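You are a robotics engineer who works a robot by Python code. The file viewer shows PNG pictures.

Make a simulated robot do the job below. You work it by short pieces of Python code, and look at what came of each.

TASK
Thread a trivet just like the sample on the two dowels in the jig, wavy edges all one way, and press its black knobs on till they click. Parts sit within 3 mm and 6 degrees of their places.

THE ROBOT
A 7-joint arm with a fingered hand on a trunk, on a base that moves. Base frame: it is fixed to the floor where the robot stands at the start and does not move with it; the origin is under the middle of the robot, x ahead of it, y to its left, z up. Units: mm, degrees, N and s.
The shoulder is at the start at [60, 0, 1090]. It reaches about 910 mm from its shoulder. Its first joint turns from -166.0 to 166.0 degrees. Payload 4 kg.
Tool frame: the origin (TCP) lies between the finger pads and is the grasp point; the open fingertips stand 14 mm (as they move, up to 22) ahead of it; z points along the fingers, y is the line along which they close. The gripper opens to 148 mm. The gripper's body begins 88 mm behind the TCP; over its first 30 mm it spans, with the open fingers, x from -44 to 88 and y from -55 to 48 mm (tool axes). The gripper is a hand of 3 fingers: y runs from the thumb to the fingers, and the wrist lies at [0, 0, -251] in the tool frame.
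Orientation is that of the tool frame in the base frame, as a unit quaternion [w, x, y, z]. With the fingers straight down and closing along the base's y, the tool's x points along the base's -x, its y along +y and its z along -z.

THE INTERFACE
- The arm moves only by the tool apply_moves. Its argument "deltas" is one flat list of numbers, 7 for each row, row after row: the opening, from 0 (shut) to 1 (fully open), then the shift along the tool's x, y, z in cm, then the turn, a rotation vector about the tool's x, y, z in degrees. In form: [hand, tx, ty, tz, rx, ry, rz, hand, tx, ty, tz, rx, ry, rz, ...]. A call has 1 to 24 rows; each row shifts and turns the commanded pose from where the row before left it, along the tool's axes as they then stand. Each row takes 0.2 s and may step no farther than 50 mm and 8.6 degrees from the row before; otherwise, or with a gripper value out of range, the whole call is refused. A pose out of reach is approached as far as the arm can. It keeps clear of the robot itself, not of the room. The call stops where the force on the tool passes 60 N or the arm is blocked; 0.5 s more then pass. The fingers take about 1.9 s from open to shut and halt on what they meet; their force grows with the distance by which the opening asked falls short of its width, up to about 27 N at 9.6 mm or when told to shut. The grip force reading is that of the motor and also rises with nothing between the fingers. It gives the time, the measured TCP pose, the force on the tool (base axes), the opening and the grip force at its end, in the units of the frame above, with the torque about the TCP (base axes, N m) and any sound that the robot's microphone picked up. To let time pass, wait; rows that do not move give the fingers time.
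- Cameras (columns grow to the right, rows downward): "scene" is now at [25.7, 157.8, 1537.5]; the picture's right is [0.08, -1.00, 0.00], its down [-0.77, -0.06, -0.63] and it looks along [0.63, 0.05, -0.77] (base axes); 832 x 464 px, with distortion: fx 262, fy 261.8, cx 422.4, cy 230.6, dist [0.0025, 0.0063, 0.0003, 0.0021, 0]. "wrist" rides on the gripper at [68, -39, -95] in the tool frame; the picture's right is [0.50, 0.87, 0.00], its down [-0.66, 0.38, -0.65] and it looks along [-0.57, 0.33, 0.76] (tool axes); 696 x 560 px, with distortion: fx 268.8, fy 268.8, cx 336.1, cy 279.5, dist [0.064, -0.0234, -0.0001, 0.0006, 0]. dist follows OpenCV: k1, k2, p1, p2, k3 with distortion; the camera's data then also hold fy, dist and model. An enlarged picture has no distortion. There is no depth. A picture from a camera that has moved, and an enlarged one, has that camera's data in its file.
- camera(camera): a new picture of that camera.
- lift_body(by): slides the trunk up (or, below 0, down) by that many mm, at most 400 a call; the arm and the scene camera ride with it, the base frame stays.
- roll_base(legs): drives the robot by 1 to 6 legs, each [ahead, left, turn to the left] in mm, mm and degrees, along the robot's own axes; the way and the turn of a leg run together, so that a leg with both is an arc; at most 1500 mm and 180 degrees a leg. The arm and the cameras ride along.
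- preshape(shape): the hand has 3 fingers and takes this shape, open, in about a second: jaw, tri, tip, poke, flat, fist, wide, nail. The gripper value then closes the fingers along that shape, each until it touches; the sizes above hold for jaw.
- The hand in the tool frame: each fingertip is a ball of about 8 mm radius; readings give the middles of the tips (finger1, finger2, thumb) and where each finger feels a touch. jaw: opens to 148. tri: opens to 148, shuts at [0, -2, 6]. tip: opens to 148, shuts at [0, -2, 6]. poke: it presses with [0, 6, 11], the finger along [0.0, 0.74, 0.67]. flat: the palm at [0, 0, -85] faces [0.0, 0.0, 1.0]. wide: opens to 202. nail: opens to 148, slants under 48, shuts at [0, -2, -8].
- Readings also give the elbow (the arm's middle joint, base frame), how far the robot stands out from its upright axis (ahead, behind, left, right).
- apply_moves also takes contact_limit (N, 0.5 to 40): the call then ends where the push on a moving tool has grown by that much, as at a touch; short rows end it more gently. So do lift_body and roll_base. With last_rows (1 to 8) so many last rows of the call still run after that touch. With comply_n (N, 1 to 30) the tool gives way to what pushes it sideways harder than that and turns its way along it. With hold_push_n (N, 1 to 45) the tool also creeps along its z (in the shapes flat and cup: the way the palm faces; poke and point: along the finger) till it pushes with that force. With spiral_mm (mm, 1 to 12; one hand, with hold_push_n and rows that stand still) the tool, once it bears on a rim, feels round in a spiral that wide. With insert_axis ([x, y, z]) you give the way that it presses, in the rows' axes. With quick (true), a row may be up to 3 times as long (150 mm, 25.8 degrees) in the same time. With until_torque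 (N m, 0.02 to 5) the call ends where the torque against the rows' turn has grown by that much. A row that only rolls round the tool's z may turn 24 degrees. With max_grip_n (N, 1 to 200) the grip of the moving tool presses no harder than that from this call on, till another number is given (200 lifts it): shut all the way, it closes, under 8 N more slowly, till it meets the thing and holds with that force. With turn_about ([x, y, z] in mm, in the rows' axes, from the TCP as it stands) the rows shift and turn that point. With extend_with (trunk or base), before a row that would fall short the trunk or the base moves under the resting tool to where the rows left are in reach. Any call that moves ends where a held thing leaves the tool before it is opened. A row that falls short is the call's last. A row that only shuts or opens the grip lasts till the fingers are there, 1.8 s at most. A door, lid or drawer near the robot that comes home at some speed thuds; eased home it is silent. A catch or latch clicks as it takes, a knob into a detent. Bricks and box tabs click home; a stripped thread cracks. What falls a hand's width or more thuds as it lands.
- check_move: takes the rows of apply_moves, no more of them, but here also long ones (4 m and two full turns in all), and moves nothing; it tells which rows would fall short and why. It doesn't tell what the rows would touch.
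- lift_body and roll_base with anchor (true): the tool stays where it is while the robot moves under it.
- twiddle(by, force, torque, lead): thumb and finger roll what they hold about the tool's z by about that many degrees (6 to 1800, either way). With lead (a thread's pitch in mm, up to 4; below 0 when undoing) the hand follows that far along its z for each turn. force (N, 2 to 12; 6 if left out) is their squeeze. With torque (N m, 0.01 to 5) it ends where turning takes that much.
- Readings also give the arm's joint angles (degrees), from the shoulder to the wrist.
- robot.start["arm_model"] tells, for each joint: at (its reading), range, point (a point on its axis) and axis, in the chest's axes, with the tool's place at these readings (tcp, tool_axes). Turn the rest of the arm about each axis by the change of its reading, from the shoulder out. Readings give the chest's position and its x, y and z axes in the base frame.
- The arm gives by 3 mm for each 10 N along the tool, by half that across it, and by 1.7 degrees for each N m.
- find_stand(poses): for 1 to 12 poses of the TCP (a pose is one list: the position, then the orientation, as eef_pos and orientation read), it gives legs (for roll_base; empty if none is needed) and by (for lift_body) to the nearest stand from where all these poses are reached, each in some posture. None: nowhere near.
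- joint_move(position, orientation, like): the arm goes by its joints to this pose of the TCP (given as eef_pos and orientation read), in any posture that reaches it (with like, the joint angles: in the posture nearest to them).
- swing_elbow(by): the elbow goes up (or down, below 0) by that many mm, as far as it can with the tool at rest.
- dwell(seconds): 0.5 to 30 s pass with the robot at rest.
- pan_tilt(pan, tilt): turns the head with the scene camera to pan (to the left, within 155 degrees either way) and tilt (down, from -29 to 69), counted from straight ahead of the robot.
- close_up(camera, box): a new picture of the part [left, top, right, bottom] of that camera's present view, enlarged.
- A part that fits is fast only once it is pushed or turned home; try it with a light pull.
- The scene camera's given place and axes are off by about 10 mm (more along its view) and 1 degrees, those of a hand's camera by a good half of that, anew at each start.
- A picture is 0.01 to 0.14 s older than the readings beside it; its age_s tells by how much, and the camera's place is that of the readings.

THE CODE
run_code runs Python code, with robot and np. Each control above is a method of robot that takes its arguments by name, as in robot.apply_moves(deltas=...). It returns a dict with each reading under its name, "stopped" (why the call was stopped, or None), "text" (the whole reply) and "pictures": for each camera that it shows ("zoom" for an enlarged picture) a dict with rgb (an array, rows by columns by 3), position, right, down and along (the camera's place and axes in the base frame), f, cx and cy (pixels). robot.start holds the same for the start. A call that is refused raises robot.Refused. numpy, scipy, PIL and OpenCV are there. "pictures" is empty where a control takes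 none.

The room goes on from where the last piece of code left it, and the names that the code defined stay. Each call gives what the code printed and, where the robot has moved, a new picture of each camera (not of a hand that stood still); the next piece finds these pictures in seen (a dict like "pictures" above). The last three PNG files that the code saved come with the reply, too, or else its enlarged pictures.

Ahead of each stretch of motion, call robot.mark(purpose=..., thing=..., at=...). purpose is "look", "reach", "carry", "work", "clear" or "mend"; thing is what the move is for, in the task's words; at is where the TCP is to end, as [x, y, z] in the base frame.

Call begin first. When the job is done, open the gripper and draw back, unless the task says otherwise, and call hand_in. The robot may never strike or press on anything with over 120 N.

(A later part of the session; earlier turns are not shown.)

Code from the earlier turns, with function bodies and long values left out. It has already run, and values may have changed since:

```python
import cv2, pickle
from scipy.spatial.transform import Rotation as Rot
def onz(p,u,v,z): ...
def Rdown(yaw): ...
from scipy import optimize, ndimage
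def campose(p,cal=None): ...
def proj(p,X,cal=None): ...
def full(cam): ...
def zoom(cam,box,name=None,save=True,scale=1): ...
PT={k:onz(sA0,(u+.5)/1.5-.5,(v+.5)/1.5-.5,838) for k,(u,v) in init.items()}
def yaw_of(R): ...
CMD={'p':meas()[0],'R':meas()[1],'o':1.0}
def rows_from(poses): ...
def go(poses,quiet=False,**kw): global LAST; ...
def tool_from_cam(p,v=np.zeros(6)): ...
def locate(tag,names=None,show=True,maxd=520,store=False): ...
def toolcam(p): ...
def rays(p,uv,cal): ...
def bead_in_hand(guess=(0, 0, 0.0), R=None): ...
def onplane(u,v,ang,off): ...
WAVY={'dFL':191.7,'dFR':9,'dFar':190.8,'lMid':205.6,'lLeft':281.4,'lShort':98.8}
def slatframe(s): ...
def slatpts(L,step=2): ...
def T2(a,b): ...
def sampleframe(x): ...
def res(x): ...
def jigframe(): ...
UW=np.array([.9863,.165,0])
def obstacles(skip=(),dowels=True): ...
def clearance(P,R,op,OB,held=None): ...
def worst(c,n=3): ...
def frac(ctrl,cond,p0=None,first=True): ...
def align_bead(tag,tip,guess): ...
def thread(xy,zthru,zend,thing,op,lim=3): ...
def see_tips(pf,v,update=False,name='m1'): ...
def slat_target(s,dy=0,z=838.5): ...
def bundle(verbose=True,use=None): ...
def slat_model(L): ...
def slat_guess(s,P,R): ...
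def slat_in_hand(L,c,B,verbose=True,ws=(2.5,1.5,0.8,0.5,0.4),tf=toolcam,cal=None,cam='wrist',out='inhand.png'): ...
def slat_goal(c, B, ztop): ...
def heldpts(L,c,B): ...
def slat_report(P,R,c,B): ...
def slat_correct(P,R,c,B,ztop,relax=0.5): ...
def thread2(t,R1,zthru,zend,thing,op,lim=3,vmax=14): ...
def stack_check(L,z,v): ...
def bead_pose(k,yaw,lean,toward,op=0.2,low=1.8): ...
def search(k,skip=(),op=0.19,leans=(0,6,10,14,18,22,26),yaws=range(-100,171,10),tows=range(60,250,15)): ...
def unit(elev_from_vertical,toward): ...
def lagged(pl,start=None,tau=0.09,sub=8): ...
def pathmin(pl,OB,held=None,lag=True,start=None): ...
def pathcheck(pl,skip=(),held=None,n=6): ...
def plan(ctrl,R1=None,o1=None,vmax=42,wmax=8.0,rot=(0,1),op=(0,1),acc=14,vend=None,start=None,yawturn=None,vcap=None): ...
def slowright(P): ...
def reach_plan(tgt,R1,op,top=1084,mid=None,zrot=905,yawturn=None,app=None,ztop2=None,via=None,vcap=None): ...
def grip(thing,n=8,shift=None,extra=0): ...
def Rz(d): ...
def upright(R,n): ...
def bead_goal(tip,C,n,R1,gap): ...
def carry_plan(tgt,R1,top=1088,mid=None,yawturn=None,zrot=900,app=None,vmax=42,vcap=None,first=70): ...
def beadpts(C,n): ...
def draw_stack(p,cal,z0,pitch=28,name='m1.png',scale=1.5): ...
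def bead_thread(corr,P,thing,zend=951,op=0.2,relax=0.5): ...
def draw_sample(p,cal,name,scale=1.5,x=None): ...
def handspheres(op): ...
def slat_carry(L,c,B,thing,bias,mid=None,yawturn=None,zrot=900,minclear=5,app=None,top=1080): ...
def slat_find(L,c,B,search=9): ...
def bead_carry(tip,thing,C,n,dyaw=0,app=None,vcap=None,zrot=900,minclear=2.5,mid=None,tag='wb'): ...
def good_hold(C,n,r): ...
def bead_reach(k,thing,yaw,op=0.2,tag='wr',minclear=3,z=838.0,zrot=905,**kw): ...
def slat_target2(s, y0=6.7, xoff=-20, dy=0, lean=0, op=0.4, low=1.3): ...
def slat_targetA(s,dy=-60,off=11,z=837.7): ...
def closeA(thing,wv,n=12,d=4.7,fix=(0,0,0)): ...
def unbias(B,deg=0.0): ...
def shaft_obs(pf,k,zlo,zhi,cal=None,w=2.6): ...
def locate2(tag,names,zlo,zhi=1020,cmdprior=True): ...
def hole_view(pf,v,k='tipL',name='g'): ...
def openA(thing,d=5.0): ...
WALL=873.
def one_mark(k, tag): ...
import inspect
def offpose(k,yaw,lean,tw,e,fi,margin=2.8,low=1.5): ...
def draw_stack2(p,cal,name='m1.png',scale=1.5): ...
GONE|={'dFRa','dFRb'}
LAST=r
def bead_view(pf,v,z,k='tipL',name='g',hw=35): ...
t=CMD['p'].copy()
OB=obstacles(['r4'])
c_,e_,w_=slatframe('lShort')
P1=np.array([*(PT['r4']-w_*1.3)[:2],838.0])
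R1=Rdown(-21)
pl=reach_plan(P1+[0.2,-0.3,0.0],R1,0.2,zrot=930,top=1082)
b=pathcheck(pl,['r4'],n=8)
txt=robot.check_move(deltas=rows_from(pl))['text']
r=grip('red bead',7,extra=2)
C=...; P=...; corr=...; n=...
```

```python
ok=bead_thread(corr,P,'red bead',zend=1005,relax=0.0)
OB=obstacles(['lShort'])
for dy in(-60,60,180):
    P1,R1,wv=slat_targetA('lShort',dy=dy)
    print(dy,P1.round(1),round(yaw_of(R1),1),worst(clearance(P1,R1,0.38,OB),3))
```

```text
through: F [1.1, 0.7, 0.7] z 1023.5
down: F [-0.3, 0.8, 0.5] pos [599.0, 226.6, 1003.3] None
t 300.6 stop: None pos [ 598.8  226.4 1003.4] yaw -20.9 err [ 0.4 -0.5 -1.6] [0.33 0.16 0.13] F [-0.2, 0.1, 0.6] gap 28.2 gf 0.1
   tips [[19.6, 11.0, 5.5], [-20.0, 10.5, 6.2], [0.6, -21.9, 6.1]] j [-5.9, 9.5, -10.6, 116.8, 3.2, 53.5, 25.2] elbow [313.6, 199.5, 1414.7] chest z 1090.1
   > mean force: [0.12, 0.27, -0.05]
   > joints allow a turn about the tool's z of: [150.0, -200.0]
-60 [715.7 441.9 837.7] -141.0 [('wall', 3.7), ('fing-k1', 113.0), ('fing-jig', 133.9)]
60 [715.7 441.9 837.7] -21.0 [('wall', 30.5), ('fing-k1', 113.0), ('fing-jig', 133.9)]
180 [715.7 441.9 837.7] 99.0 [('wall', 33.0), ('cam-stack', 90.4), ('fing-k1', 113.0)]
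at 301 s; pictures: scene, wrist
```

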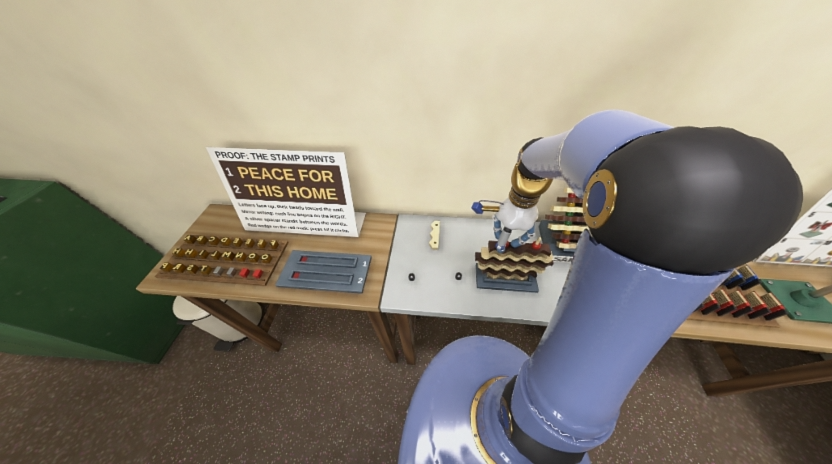

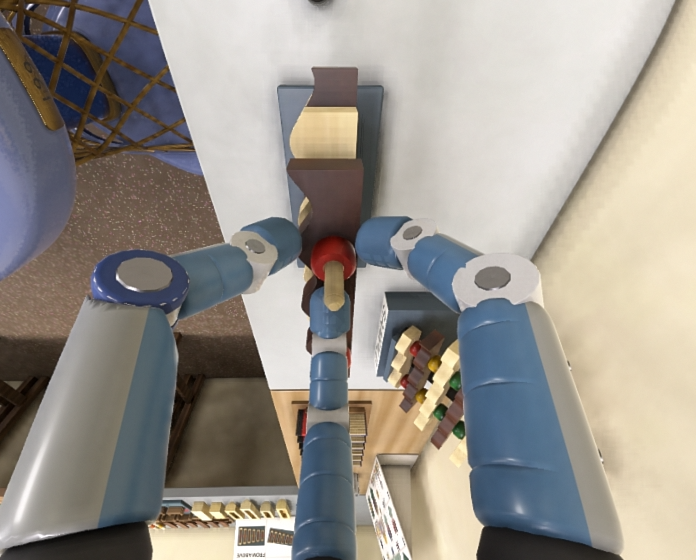

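```python
P1,R1,wv=slat_targetA('lShort',dy=60)
hov=P1+[0,0,20]
pl=reach_plan(hov+[1.0,-1.0,0],R1,0.38,zrot=930,top=1080);b=pathcheck(pl,['lShort'],n=6)
txt=robot.check_move(deltas=rows_from(pl))['text'];print(txt)
if min(x[0] for k,x in b.items())>2.5 and 'every row is in reach' in txt:
    robot.mark(purpose='reach',thing='short light slat',at=list(P1))
    r=go(pl)
    pf,v,P,R=locate('ws1',show=False)
    cg,Bg=slat_guess('lShort',P,R);c,B=slat_in_hand(120,cg,Bg)
    want=R1.T@(slatframe('lShort')[0]-P1);print('want',want.round(2),'move by',(R@(c-want)).round(2))
```

```text
16 rows; clearance [('fing-dowel', 3.6, '~z1031'), ('fing-stack', 3.8, '~z1005'), ('wall', 29.8, 'z914'), ('palm-dowel', 64.9, '~z1005'), ('wrist-dowel', 92.0, '~z1005'), ('cam-dowel', 93.2, '~z1005')]
every row is in reach
fingertips at the last pose, as now bent (base frame): [[734.0, 456.0, 851.0], [720.0, 420.0, 851.0], [696.0, 450.0, 851.0]]
t 304.3 stop: None pos [716.9 441.6 856.4] yaw -21.0 err [ 0.2  0.7 -1.3] [0.12 0.22 0.01] F [0.3, -0.4, -0.5] gap 55.2 gf 0.1
   tips [[31.2, 18.3, 6.1], [-30.6, 17.7, 6.5], [0.1, -36.1, 5.9]] j [-19.5, 50.1, -3.3, 78.0, 3.4, 52.4, 47.2] elbow [471.5, 316.8, 1278.8] chest z 1090.1
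   > joints allow a turn about the tool's z of: [150.0, -250.0]
ws1 n 1 res {'lShorta': 0.01} v [ 0.7   0.18 -0.14 -0.    0.02  0.  ]
   vision tcp [716.86 441.28 857.36] yaw -20.99 tilt [-0.3   0.18] cmd-vis [-0.18 -0.33  0.34] read-vis [ 0.04  0.32 -0.96]
slat c [-9.44  4.21 21.05] along [ 0.5046  0.8633 -0.0107] up [-0.36 -0.5  -0.  ] med 0.065 n [70, 48, 78, 43, 9]
want [-9.53  5.5   1.27] move by [ -1.28   0.6  -19.77]
at 304 s; pictures: scene, wrist, inhand.png
```

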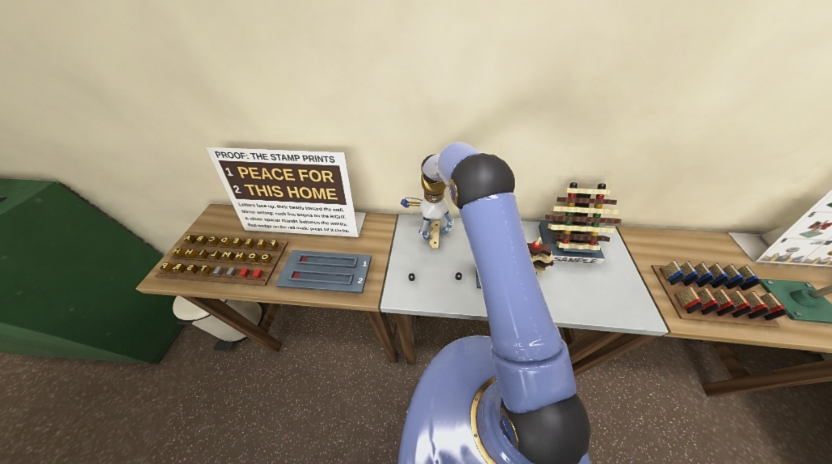

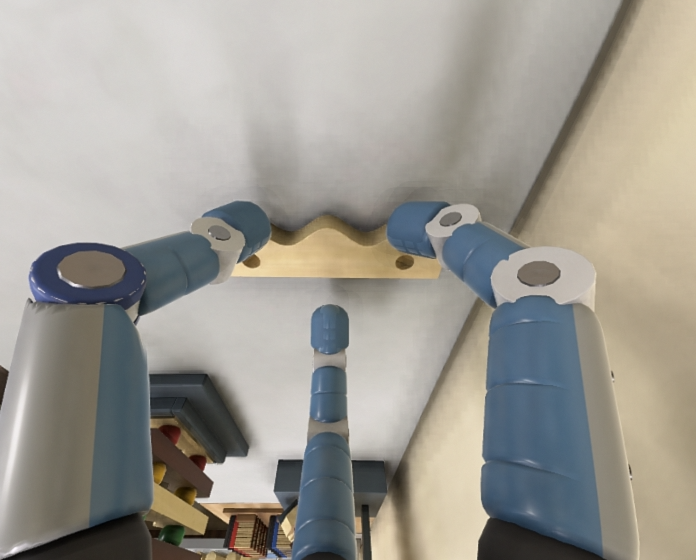

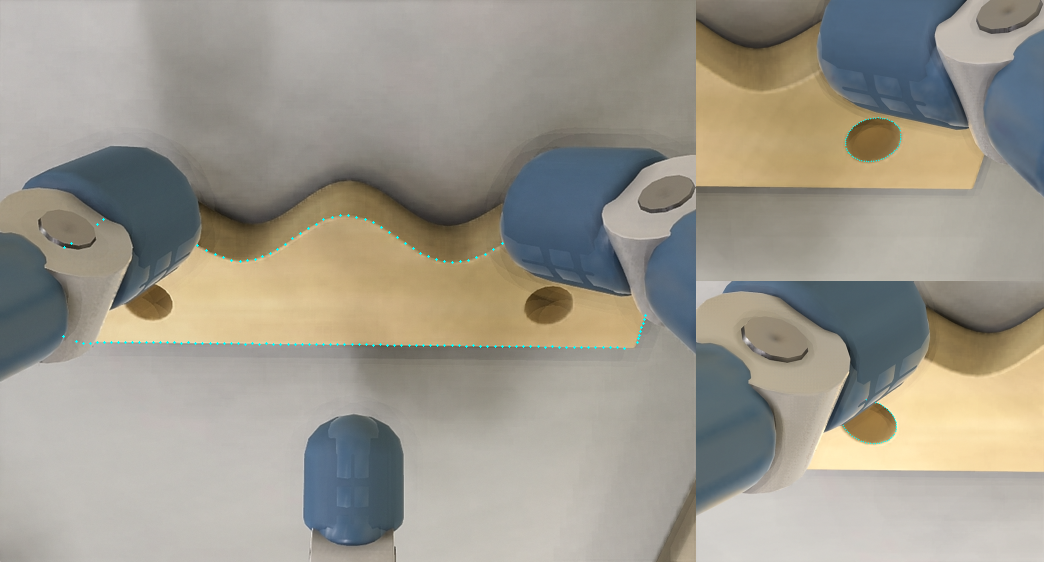

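```python
t=CMD['p']+[-1.1,0.3,-20.0]
robot.mark(purpose='reach',thing='short light slat',at=list(P1))
r=go(plan([t],vmax=10,acc=6,vend=3))
c,B=slat_in_hand(120,want-[0,0,0.4],B)
fix=CMD['R']@(c-want);print('fix',fix.round(2), 'along',c@B[:,0],'across',c@B[:,1])
```

```text
t 305.4 stop: None pos [715.5 443.4 837.9] yaw -21.0 err [-0.1  2.2  0.2] [0.12 0.22 0.01] F [-0.4, 0.6, 0.5] gap 55.2 gf 0.0
   tips [[31.2, 18.3, 6.1], [-30.6, 17.7, 6.5], [0.1, -36.1, 5.9]] j [-19.7, 51.8, -3.2, 78.5, 3.5, 50.1, 47.3] elbow [474.9, 322.5, 1267.5] chest z 1090.1
   > joints allow a turn about the tool's z of: [150.0, -260.0]
slat c [-9.63  6.33  1.32] along [ 0.4986  0.8668 -0.0033] up [-0.06 -0.19 -0.  ] med 0.089 n [71, 70, 78, 63, 27]
fix [ 0.74 -0.4  -0.05] along 0.6824116094899279 across -11.504195388570446
at 305 s; pictures: scene, wrist, inhand.png
```

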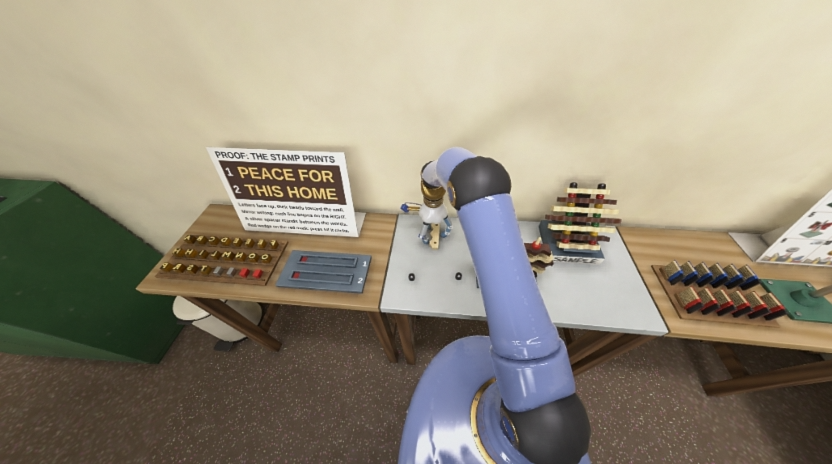

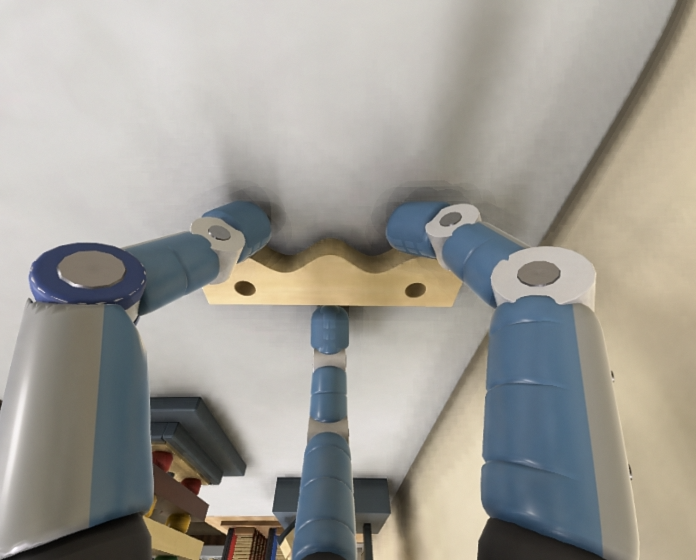

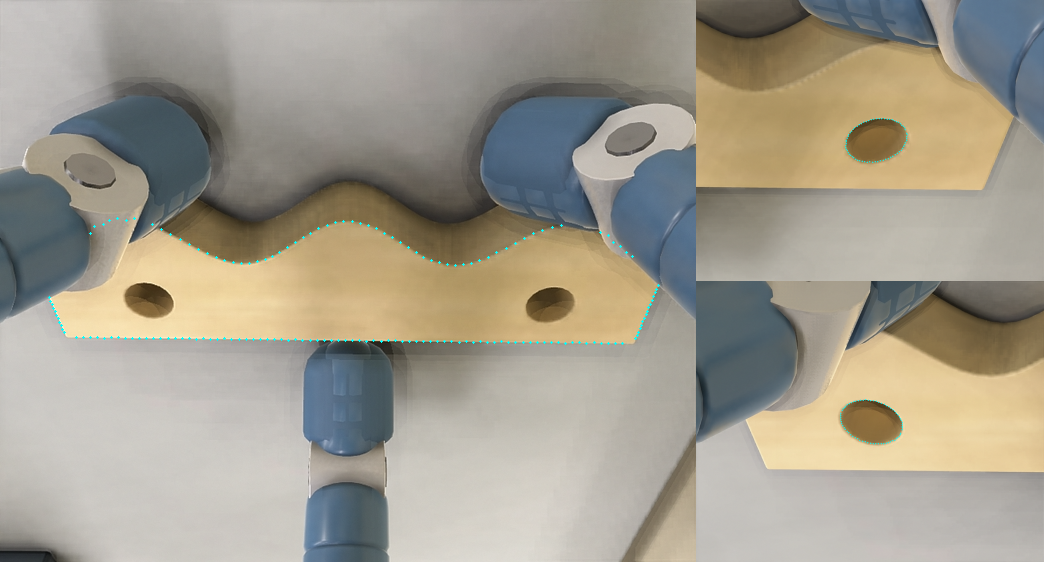

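```python
p0=CMD['p'].copy();R=CMD['R']
robot.mark(purpose='reach',thing='short light slat',at=list(p0-[0,0,1.3]))
d=np.array([0.5,-0.3,-1.3])
r=go([(p0+d*0.55,R,0.33),(p0+d,R,0.29)]+[(p0+d,R,0.0)]*3,max_grip_n=7)
GONE|={'lShorta','lShortb'}
c,B=slat_in_hand(120,np.array([-5.6,3.3,1.0]),B)
```

```text
t 307.5 stop: None pos [716.  442.  835.4] yaw -21.0 err [-0.1  1.1 -1. ] [0.12 0.22 0.01] F [0.6, -0.4, 0.0] gap 28.3 gf 6.9
   tips [[18.0, 8.9, 5.0], [-20.7, 12.3, 5.9], [-1.0, -20.8, 5.9]] j [-19.6, 52.0, -3.2, 78.4, 3.5, 50.0, 47.2] elbow [475.5, 321.8, 1267.9] chest z 1090.0
   > mean force: [-0.34, -0.1, 0.13]
   > touch: [[13.3, 8.4, 5.1], [-16.3, 9.6, 6.4], [-3.0, -15.6, 5.9]]
   > joints allow a turn about the tool's z of: [150.0, -250.0]
slat c [-5.86  3.5  -0.58] along [0.513  0.8584 0.0029] up [-1.4   1.03 -0.  ] med 0.079 n [36, 9, 67, 30, 4]
at 307 s; pictures: scene, wrist, inhand.png
```

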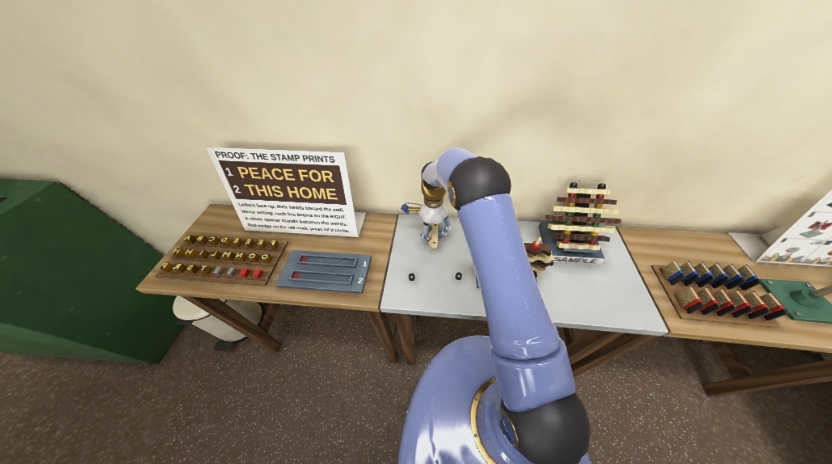

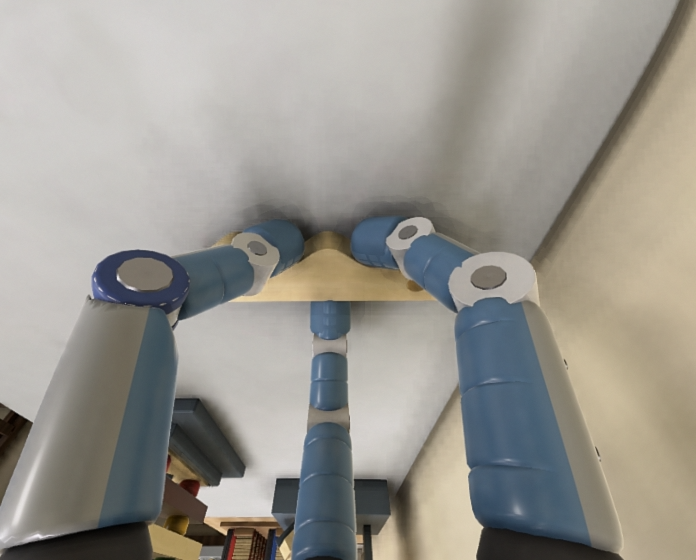

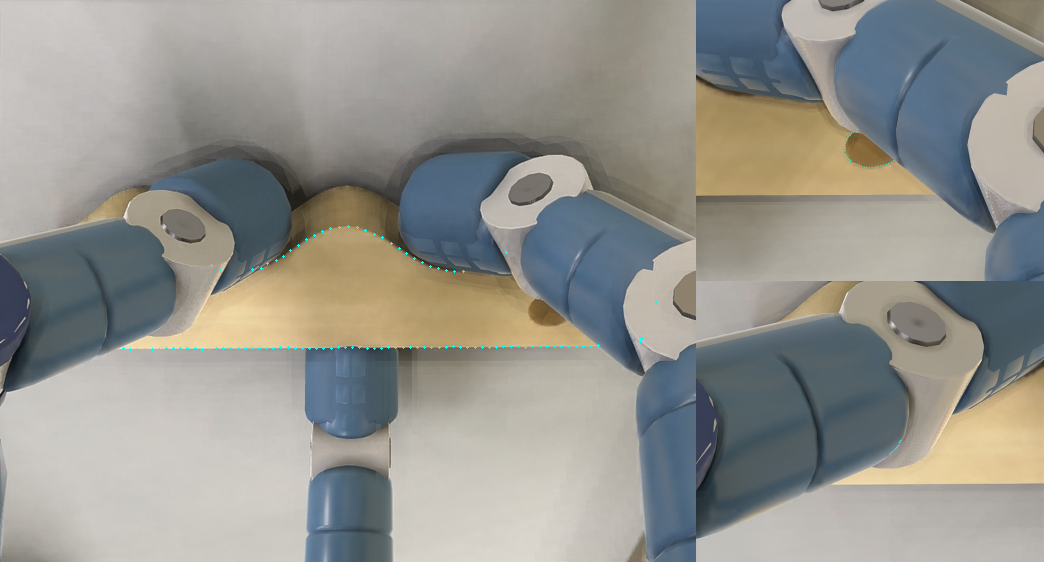

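```python
src=inspect.getsource(slat_in_hand)
src=src.replace("def slat_in_hand(L,c,B,verbose=True,","def slat_in_hand2(L,c,B,up0,sig=0.5,verbose=True,")
src=src.replace("@[1,0,-1]>8","@[1,0,-1]>45")
src=src.replace("return ((X[:,:2]-mm[:,:2])*mm[:,2:4]).sum(1)*wt","return np.r_[((X[:,:2]-mm[:,:2])*mm[:,2:4]).sum(1)*wt,np.tile(np.degrees(B2[:2,2]-up0[:2])/sig*0.05,10)]")
exec(src)
up0=CMD['R'].T@[0,0,1.];print(np.degrees(up0[:2]))
c_a,B_a=slat_in_hand2(120,c,B,up0,sig=5,ws=(1.0,0.6,0.4))
c,B=slat_in_hand2(120,c,B,up0,sig=0.5,ws=(1.0,0.6,0.4))
t,Rg=slat_goal(c,B,1025.8+14+7);print(t,yaw_of(Rg))
```

```text
[-1.15363211e-13  1.65690946e-13]
slat c [-4.31  2.12 -2.9 ] along [0.4956 0.8682 0.0232] up [-2.3   2.84 -0.  ] med 0.070 n [34, 0, 64, 19, 0]
slat c [-5.75  3.38 -0.67] along [ 5.163e-01  8.564e-01 -6.000e-04] up [-1.24  0.71 -0.  ] med 0.073 n [33, 0, 64, 16, 0]
[ 601.0807016   186.11062797 1045.96062544] 68.32525158614561
at 307 s; pictures: inhand.png
```

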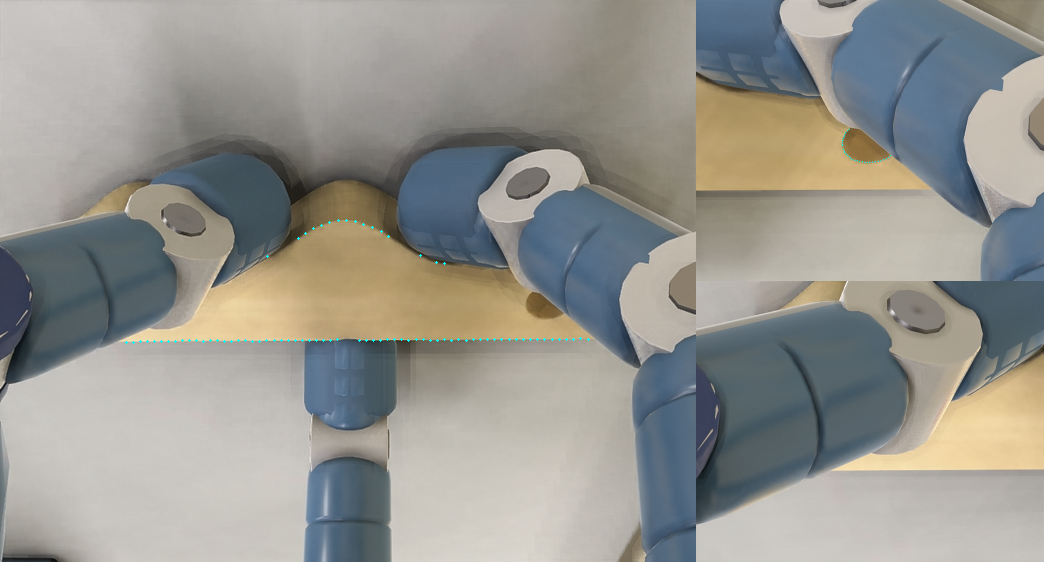

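```python
Bu=Rot.from_rotvec(np.cross(B[:,2],[0,0,-1.])*0.5).as_matrix()@B
t,Rg=slat_goal(c,Bu,1025.8+14+9);t=t+np.array([0.0,-0.3,0.3]);p0=CMD['p']
ctrl=[p0+[0,0,70],[p0[0],p0[1],1080],[t[0],t[1],1084],t]
a=frac(ctrl,lambda P:P[:,2]>900)
pl=plan(ctrl,Rg,None,rot=(a,0.95),vend=5,acc=4,vmax=30,wmax=7.5)
b=pathcheck(pl,held=heldpts(120,c,B),n=7)
H=[(p-0+heldpts(120,c,B)@R_.T)@UW for p,R_,o in pl];print('held-wall',WALL-max(h.max() for h in H))
if min(x[0] for x in b.values())>6:
    robot.mark(purpose='carry',thing='short light slat',at=[t[0],t[1],1016])
    r=go(pl)
    if not r['stopped']:
        pf=full('wrist');P,R=tool_from_cam(pf);print(P)
        c2,B2=slat_in_hand2(120,c,B,B[:,2],sig=0.5,ws=(1.5,1.0,0.6,0.4))
        slat_report(P,R,c2,B2)
        draw_stack2(pf,None)
```

```text
24 rows; clearance [('held-dowel', 9.6, 'z1048'), ('fing-dowel', 22.5, 'z1048'), ('wall', 30.4, 'z837'), ('held-stack', 99.2, '~z1076'), ('fing-stack', 106.0, '~z1081'), ('held-k2', 112.1, '~z838'), ('fing-k1', 121.6, '~z836')]
held-wall 31.677267296460286
t 309.5 stop: stopped in row 8: the held thing left the tool; the commanded pose is now the measured one pos [716.7 440.3 931.1] yaw -16.8 err [ 115.6  254.5 -117.2] [  0.59   0.74 -85.15] F [0.2, 0.4, 1.0] gap 12.9 gf 0.1
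   tips [[11.7, 7.6, 5.7], [-12.0, 7.3, 4.8], [0.4, -13.5, 5.3]] j [-19.2, 43.0, -2.7, 76.9, 2.4, 60.0, 43.6] elbow [451.7, 301.0, 1309.7] chest z 1090.1
   > joints allow a turn about the tool's z of: [160.0, -250.0]
   > stopped in row 8: the held thing left the tool; the commanded pose is now the measured one
at 310 s; pictures: scene, wrist
```

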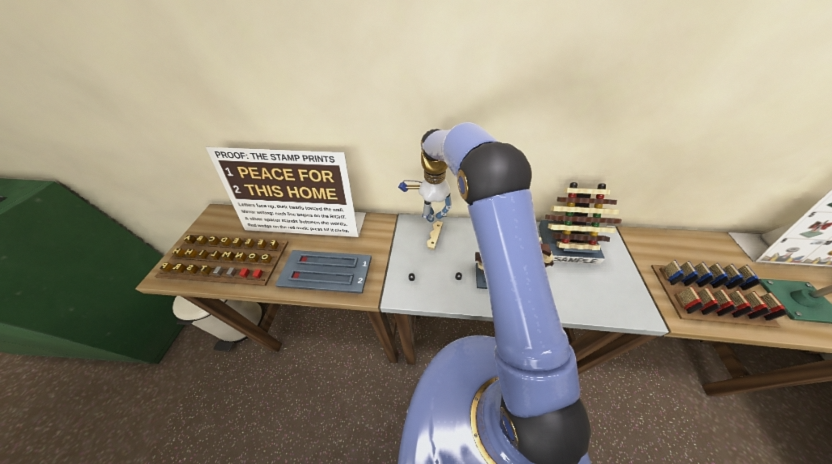

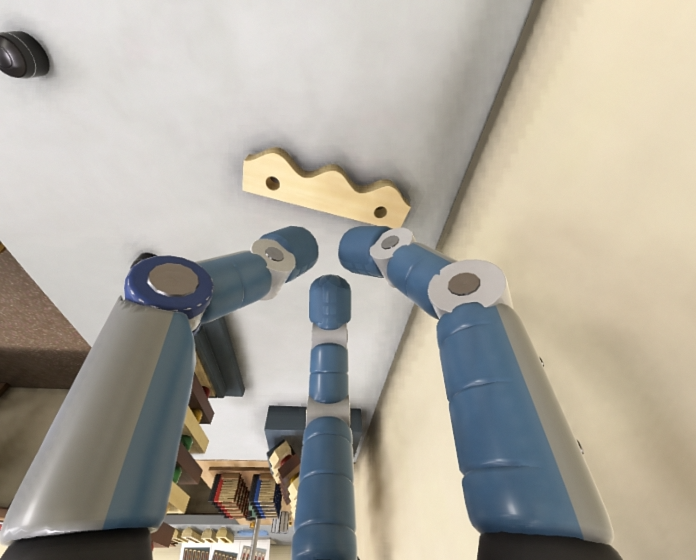

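```python
print([l for l in LAST['text'].split('\n') if 'sound' in l or 'thud' in l])
pf=full('wrist');P,R=tool_from_cam(pf)
ha=np.array(onz(pf,380,212,836.5)).ravel();hb=np.array(onz(pf,273,183,836.5)).ravel();print(ha,hb,np.linalg.norm(ha-hb))
e=(ha-hb)/np.linalg.norm(ha-hb);w=np.cross([0,0,1.],e)
cg=R.T@((ha+hb)/2-P);Bg=R.T@np.stack([e,w,[0,0,1.]],1)
c,B=slat_in_hand(120,cg,Bg,ws=(3,2,1.5,0.8,0.5))
cw=P+R@c;Bw=R@B;print(cw,np.degrees(np.arctan2(Bw[1,1],Bw[0,1])),np.degrees(Bw[:2,2]))
o_,_=campose(pf);cw2=o_+(cw-o_)*(836.45-o_[2])/(cw[2]-o_[2])
w=Bw[:,1]*[1,1,0];w/=np.linalg.norm(w);e=np.cross(w,[0,0,1.])
PT['lShorta']=cw2+40*e;PT['lShortb']=cw2-40*e;WAVY['lShort']=np.degrees(np.arctan2(w[1],w[0]))
GONE-={'lShorta','lShortb'}
OB=obstacles(['lShort'])
for dy in(-60,60,180):
    P1,R1,wv=slat_targetA('lShort',dy=dy)
    print(dy,P1.round(1),round(yaw_of(R1),1),worst(clearance(P1,R1,0.38,OB),3))
```

```text
[]
[754.59855515 428.72141575 836.5       ] [675.13279998 431.78716271 836.5       ] 79.52487062829718
slat c [-9.07  2.57 94.47] along [ 0.2568  0.9665 -0.0026] up [-0.27 -0.08 -0.  ] med 0.054 n [69, 68, 78, 77, 36]
[715.06625975 430.00514999 836.00937626] 88.03297432865281 [-0.21778296 -0.56188515]
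-60 [715.4 441.2 837.7] -152.0 [('wall', 13.4), ('fing-k1', 116.9), ('fing-jig', 126.8)]
60 [715.4 441.2 837.7] -32.0 [('wall', 29.1), ('fing-k1', 116.9), ('fing-jig', 126.8)]
180 [715.4 441.2 837.7] 88.0 [('wall', 29.1), ('cam-stack', 98.2), ('fing-k1', 116.9)]
at 310 s; pictures: inhand.png
```

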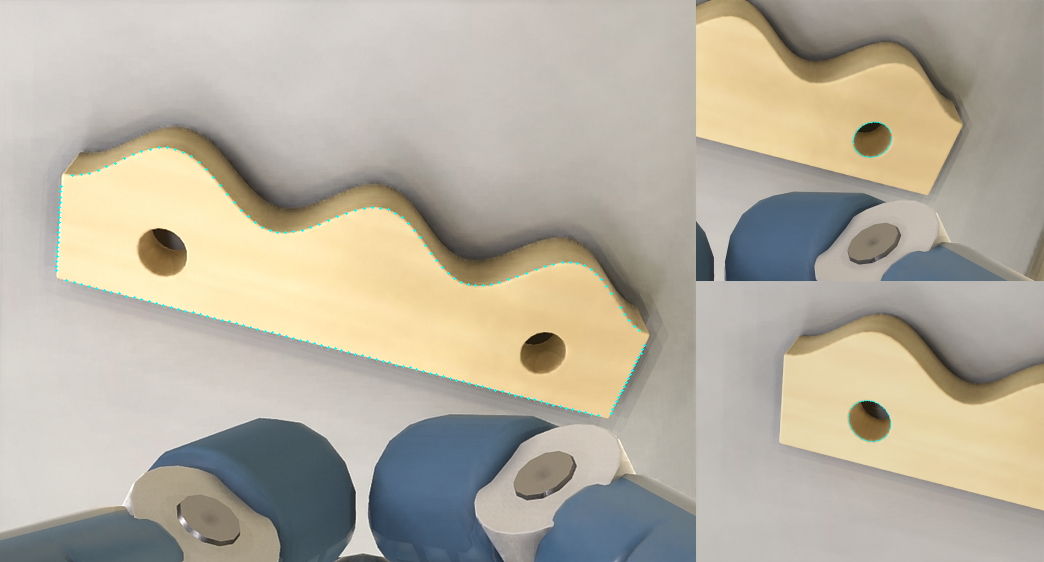

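```python
P1,R1,wv=slat_targetA('lShort',dy=60)
CMD['o']=0.1
hov=P1+[0,0,16];p0=CMD['p']
pl=plan([[hov[0],hov[1],895],hov+[0.3,-0.8,0.3]],R1,0.38,vmax=20,acc=7,vend=4,op=(0,0.55),rot=(0,0.8))
b=pathcheck(pl,['lShort'],n=3)
robot.mark(purpose='mend',thing='short light slat',at=list(P1))
r=go(pl)
P,R=tool_from_cam(full('wrist'));cg,Bg=slat_guess('lShort',P,R)
c,B=slat_in_hand(120,cg,Bg)
print('move by',(R@(c-want)).round(2),'turn',np.degrees(np.arctan2(B[0,0],B[1,0]))-30)
```

```text
8 rows; clearance [('wall', 29.1, 'z863'), ('fing-k1', 120.4, 'z854'), ('fing-jig', 129.8, 'z854')]
t 311.8 stop: None pos [714.6 440.7 852.5] yaw -31.6 err [-1.1  0.3 -1.5] [-0.01  0.26  0.38] F [0.2, -0.8, 0.0] gap 55.6 gf 0.0
   tips [[32.5, 17.7, 6.4], [-30.9, 18.0, 5.3], [-0.6, -36.3, 5.8]] j [-21.1, 49.9, -5.7, 79.2, 5.8, 51.3, 56.1] elbow [467.5, 322.0, 1278.6] chest z 1090.1
   > joints allow a turn about the tool's z of: [140.0, -270.0]
slat c [-7.32  6.67 17.27] along [0.4665 0.884  0.0301] up [17.5  -7.39 -0.  ] med 0.112 n [56, 35, 62, 44, 10]
move by [  2.1    1.33 -16.01] turn -2.1812934753767195
at 312 s; pictures: scene, wrist, inhand.png
```

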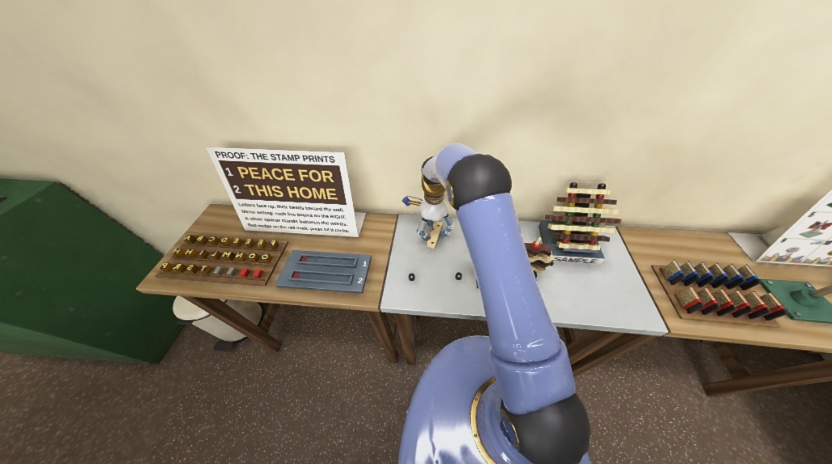

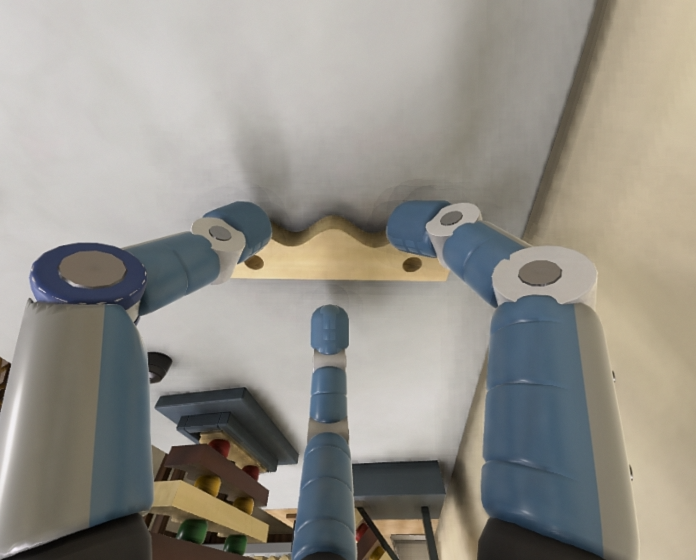

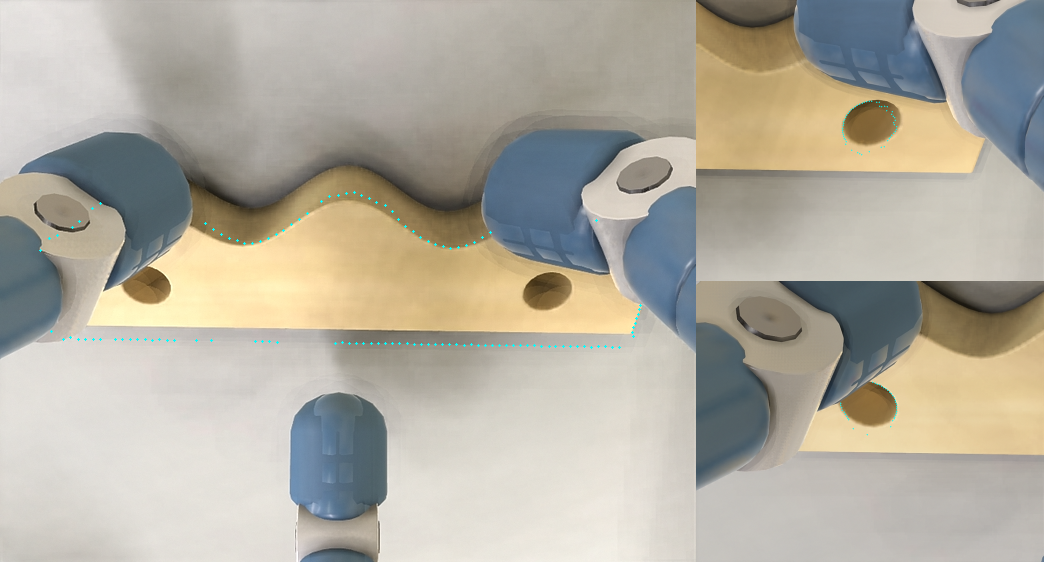

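```python
pf=full('wrist');P,R=tool_from_cam(pf)
ha=np.array(onz(pf,412,264,836.5)).ravel();hb=np.array(onz(pf,253,262,836.5)).ravel();print(ha,hb,np.linalg.norm(ha-hb))
e=(ha-hb)/np.linalg.norm(ha-hb);w=np.cross([0,0,1.],e)
cg=R.T@((ha+hb)/2-P);Bg=R.T@np.stack([e,w,[0,0,1.]],1)
c,B=slat_in_hand2(120,cg,Bg,Bg[:,2],sig=1,ws=(1.5,0.8,0.5,0.4))
print('move by',(R@(c-want)).round(2),'turn',np.degrees(np.arctan2(B[0,0],B[1,0]))-30)
```

```text
[754.38893007 432.95434166 836.5       ] [675.24698697 435.51416584 836.5       ] 79.1833306786175
slat c [-6.31  5.74 17.07] along [ 0.4998  0.8661 -0.0118] up [-0.41 -0.54 -0.  ] med 0.062 n [70, 51, 75, 37, 7]
move by [  1.83   2.67 -15.8 ] turn -0.011123094895157948
at 312 s; pictures: inhand.png
```

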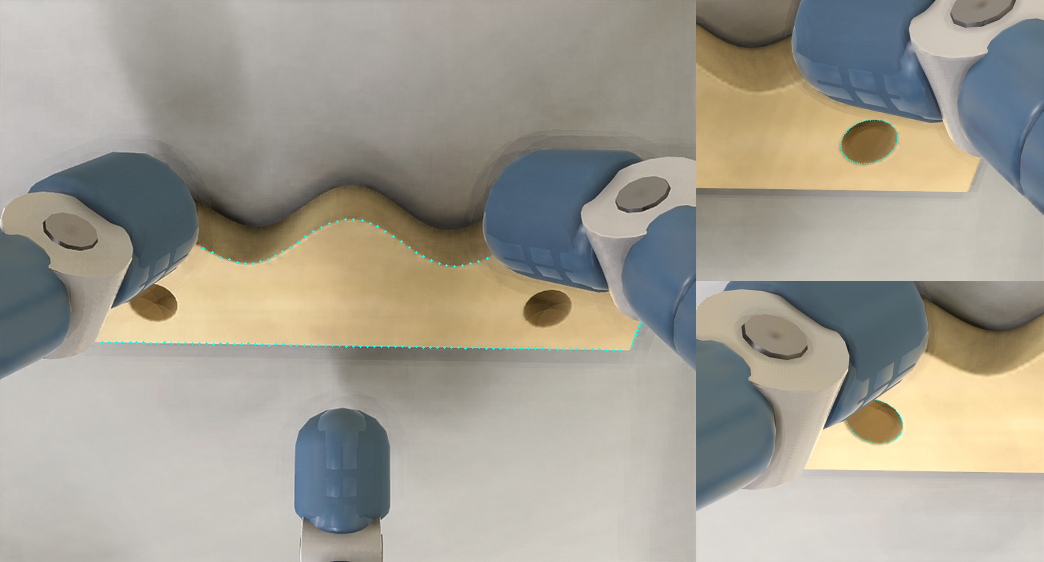

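```python
t=CMD['p']+[1.6,1.5,-16.0]
robot.mark(purpose='mend',thing='short light slat',at=list(t))
r=go(plan([t],vmax=8,acc=5,vend=3))
c,B=slat_in_hand2(120,want+[0.8,-0.4,-0.2],B,B[:,2],sig=1,ws=(2.5,1.5,0.8,0.5,0.4))
print('along',c@B[:,0],'across',c@B[:,1])
pre=zoom('wrist',[215,200,445,330],'pre')
```

```text
t 313.0 stop: None pos [716.6 443.4 837.4] yaw -31.6 err [-0.7  1.5 -0.6] [0.14 0.21 0.38] F [-0.2, 0.6, -0.2] gap 55.5 gf 0.0
   tips [[32.5, 17.7, 6.4], [-30.9, 18.0, 5.3], [-0.6, -36.3, 5.8]] j [-21.0, 51.9, -5.5, 78.4, 5.9, 50.1, 56.1] elbow [470.7, 323.2, 1270.3] chest z 1090.1
   > joints allow a turn about the tool's z of: [140.0, -270.0]
slat c [-9.02  4.6   1.73] along [ 0.491   0.8712 -0.001 ] up [ 0.07 -0.11 -0.  ] med 0.080 n [71, 71, 78, 46, 23]
along -0.41881954788791587 across -10.110748950795331
at 313 s; pictures: scene, wrist, inhand.png, pre.png
```

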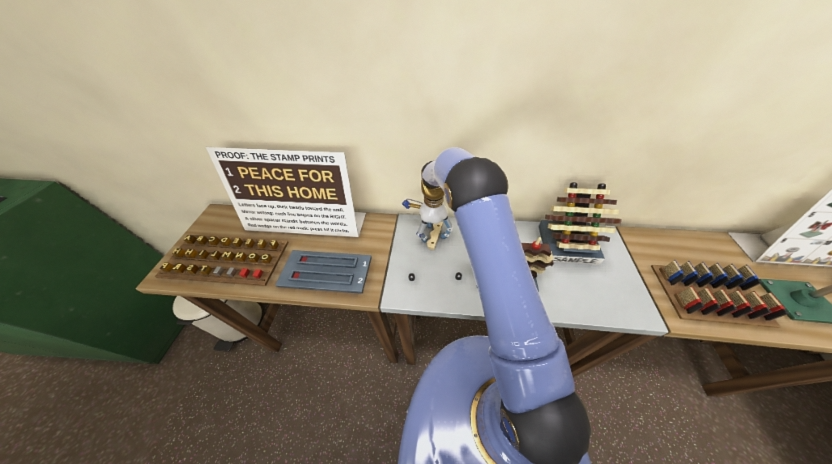

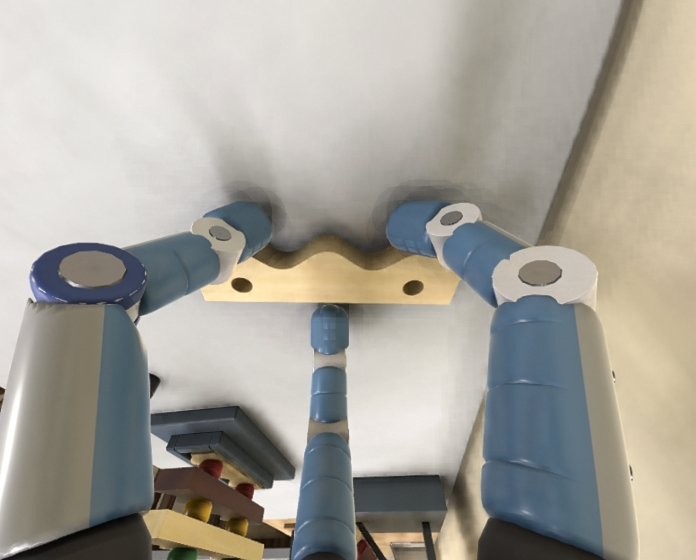

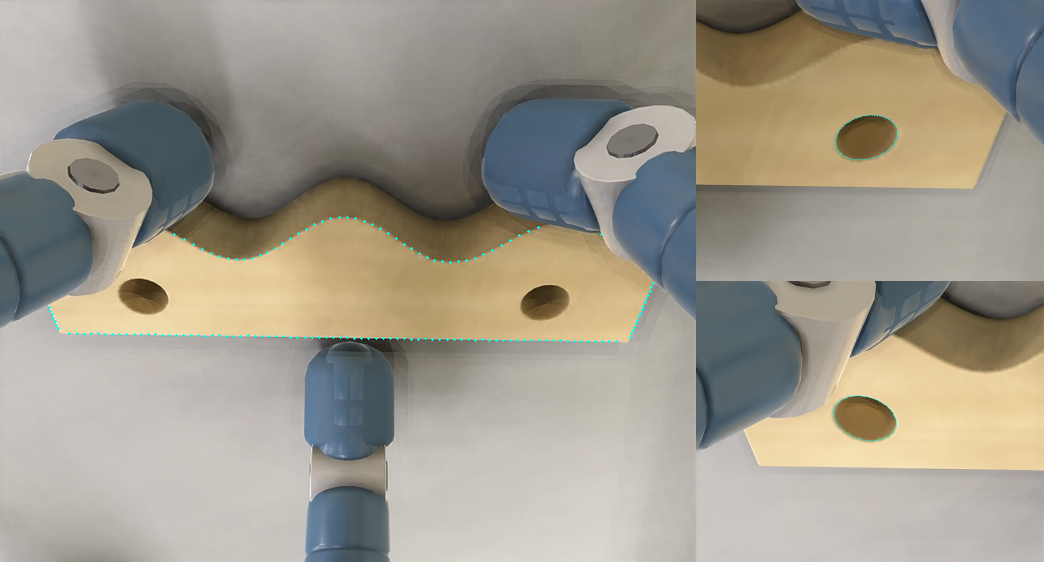

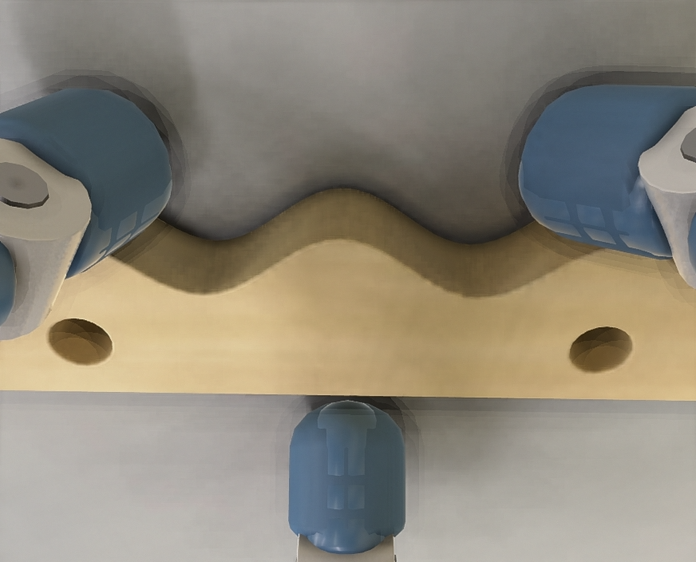

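```python
def crest_edges(p,c,B,w=2.0):
    p=toolcam(p);im=cv2.GaussianBlur(p['rgb'].astype(np.float32),(0,0),0.8);out=[]
    for y0,dz,xs in((20,-14,np.linspace(-1.5,1.5,7)),(20,0,np.linspace(-1.5,1.5,7)),(-11,0,np.r_[-16,-14,-12,12,14,16.])):
        ts=np.arange(-w,w+1e-6,0.04);X=c+xs[None,:,None]*B[:,0]+(y0+ts)[:,None,None]*B[:,1]+dz*B[:,2]
        uv=proj(p,X.reshape(-1,3)).reshape(len(ts),len(xs),2).astype(np.float32);s=cv2.remap(im,uv[...,0],uv[...,1],cv2.INTER_LINEAR).mean(1)
        g=np.linalg.norm(ndimage.gaussian_filter1d(s,3,axis=0,order=1,mode='nearest'),axis=1)
        if dz:g=np.abs(ndimage.gaussian_filter1d(s[:,0]-s[:,2],3,order=1,mode='nearest'))
        k=g.argmax();out.append(c+(y0+ts[k])*B[:,1]+dz*B[:,2])
    o,_=campose(p);f=np.array([-0.866,0.5,0]) # bearing in the plane through the camera
    return np.array([np.arctan2((X-o)@f,(X-o)[2]) for X in out]),o
def crest_model(x,o):
    f=np.array([-0.866,0.5,0]);a,z,th_=x;th_=np.radians(th_);wv_=np.array([-np.cos(th_),-np.sin(th_)]);up=np.array([np.sin(th_),-np.cos(th_)])
    Q=[np.array([a,z])+y*wv_+dz*up for y,dz in((20,-14),(20,0),(-11,0))]
    return np.array([np.arctan2(q[0]-o@f,q[1]-o[2]) for q in Q])
ang0,o=crest_edges(pre,c,B);bias=ang0-crest_model([-c@B[:,1],c[2],0],o);print('bias mm',bias*125)
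def crest_state(c,B,name='g'):
    p=zoom('wrist',[215,200,445,330],name);ang,o=crest_edges(p,c,B)
    s=optimize.least_squares(lambda x:np.r_[(crest_model(x,o)+bias-ang)*125/0.05,(x[1]-c[2])/1.0],[-c@B[:,1],c[2],0])
    print('across %.2f depth %.2f roll %.1f'%tuple(s.x),'raw',(ang*125).round(2));return s.x
Bpre=B.copy()
p0=CMD['p'].copy();R=CMD['R']
robot.mark(purpose='mend',thing='short light slat',at=list(p0-[0,0,1.0]))
d=np.array([0.0,0.0,-1.0])
r=go([(p0+d*0.55,R,0.33),(p0+d,R,0.29)]+[(p0+d,R,0.0)]*3,max_grip_n=4.5)
GONE|={'lShorta','lShortb'}
c,B=slat_in_hand2(120,np.array([-5.7,3.3,0.5]),Bpre,Bpre[:,2],sig=0.3,ws=(2.0,1.0,0.6,0.4))
x=crest_state(c,B)
```

```text
bias mm [0.50959125 0.0464446  0.01296109]
t 315.3 stop: None pos [716.6 443.5 836.1] yaw -31.6 err [-0.7  1.6 -0.9] [0.14 0.21 0.38] F [0.5, -0.3, 0.9] gap 20.9 gf 3.8
   tips [[15.1, 8.8, 7.2], [-25.5, 15.3, 7.0], [-0.4, -15.9, 7.2]] j [-21.1, 52.1, -5.5, 78.4, 5.9, 50.0, 56.1] elbow [472.3, 326.8, 1270.3] chest z 1090.1
   > mean force: [0.05, 0.0, 0.11]
   > touch: [[8.6, 8.9, 7.5], [-19.3, 12.0, 7.6], [-4.1, -10.0, 7.5]]
   > joints allow a turn about the tool's z of: [140.0, -270.0]
slat c [-6.26  6.12  3.32] along [ 0.4826  0.8759 -0.0019] up [ 0.14 -0.2  -0.  ] med 0.058 n [8, 0, 17, 15, 0]
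across 6.97 depth 1.93 roll -6.2 raw [67.08 72.94 99.32]
at 315 s; pictures: scene, wrist, inhand.png, g.png
```

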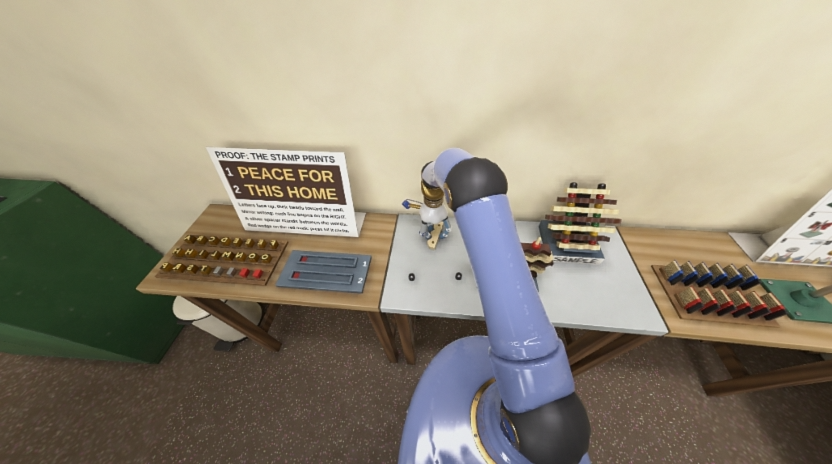

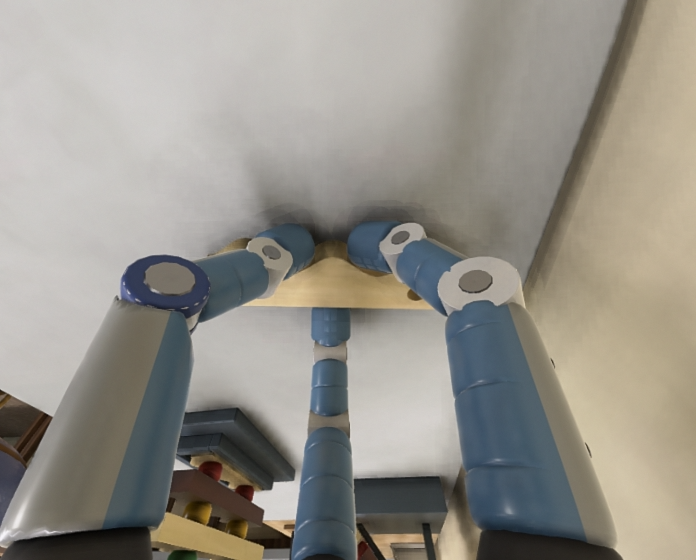

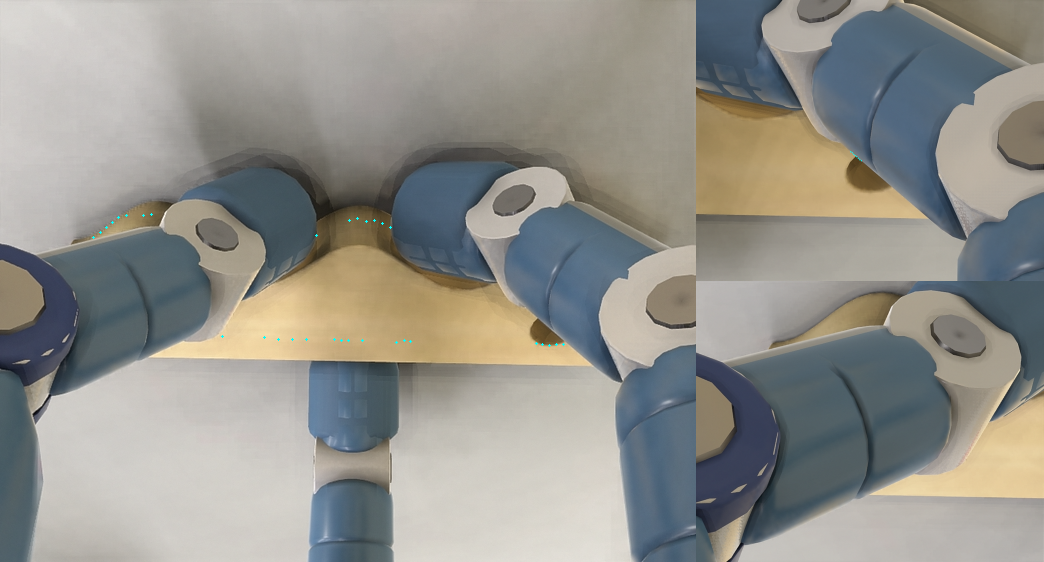

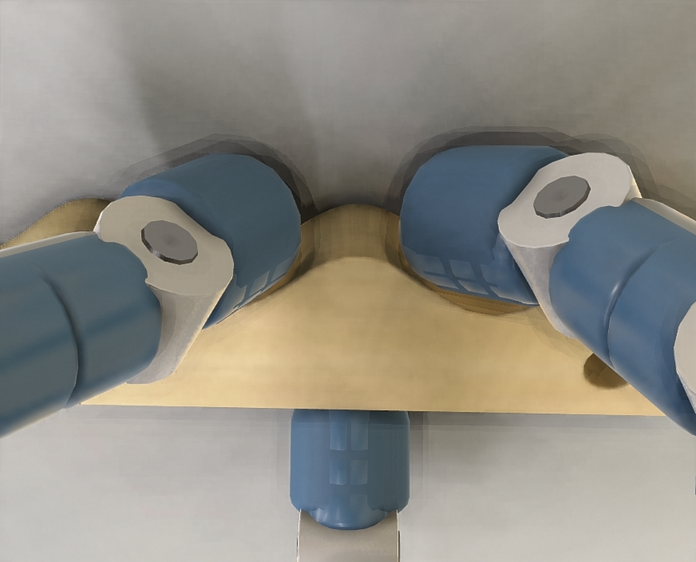

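```python
c,B=slat_in_hand2(120,np.array([-10.6,6.1,0.7]),Bpre,Bpre[:,2],sig=0.3,ws=(1.5,1.0,0.6,0.4))
print('along',c@B[:,0],'across',c@B[:,1])
x=crest_state(c,B)
```

```text
slat c [-9.92  7.76  0.71] along [ 0.4875  0.8731 -0.0047] up [-0.37 -0.1  -0.  ] med 0.073 n [33, 0, 63, 26, 0]
along 1.9378242087602775 across -12.44677719791571
across 12.01 depth 0.32 roll 0.3 raw [ 71.88  79.78 102.88]
at 315 s; pictures: inhand.png, g.png
```

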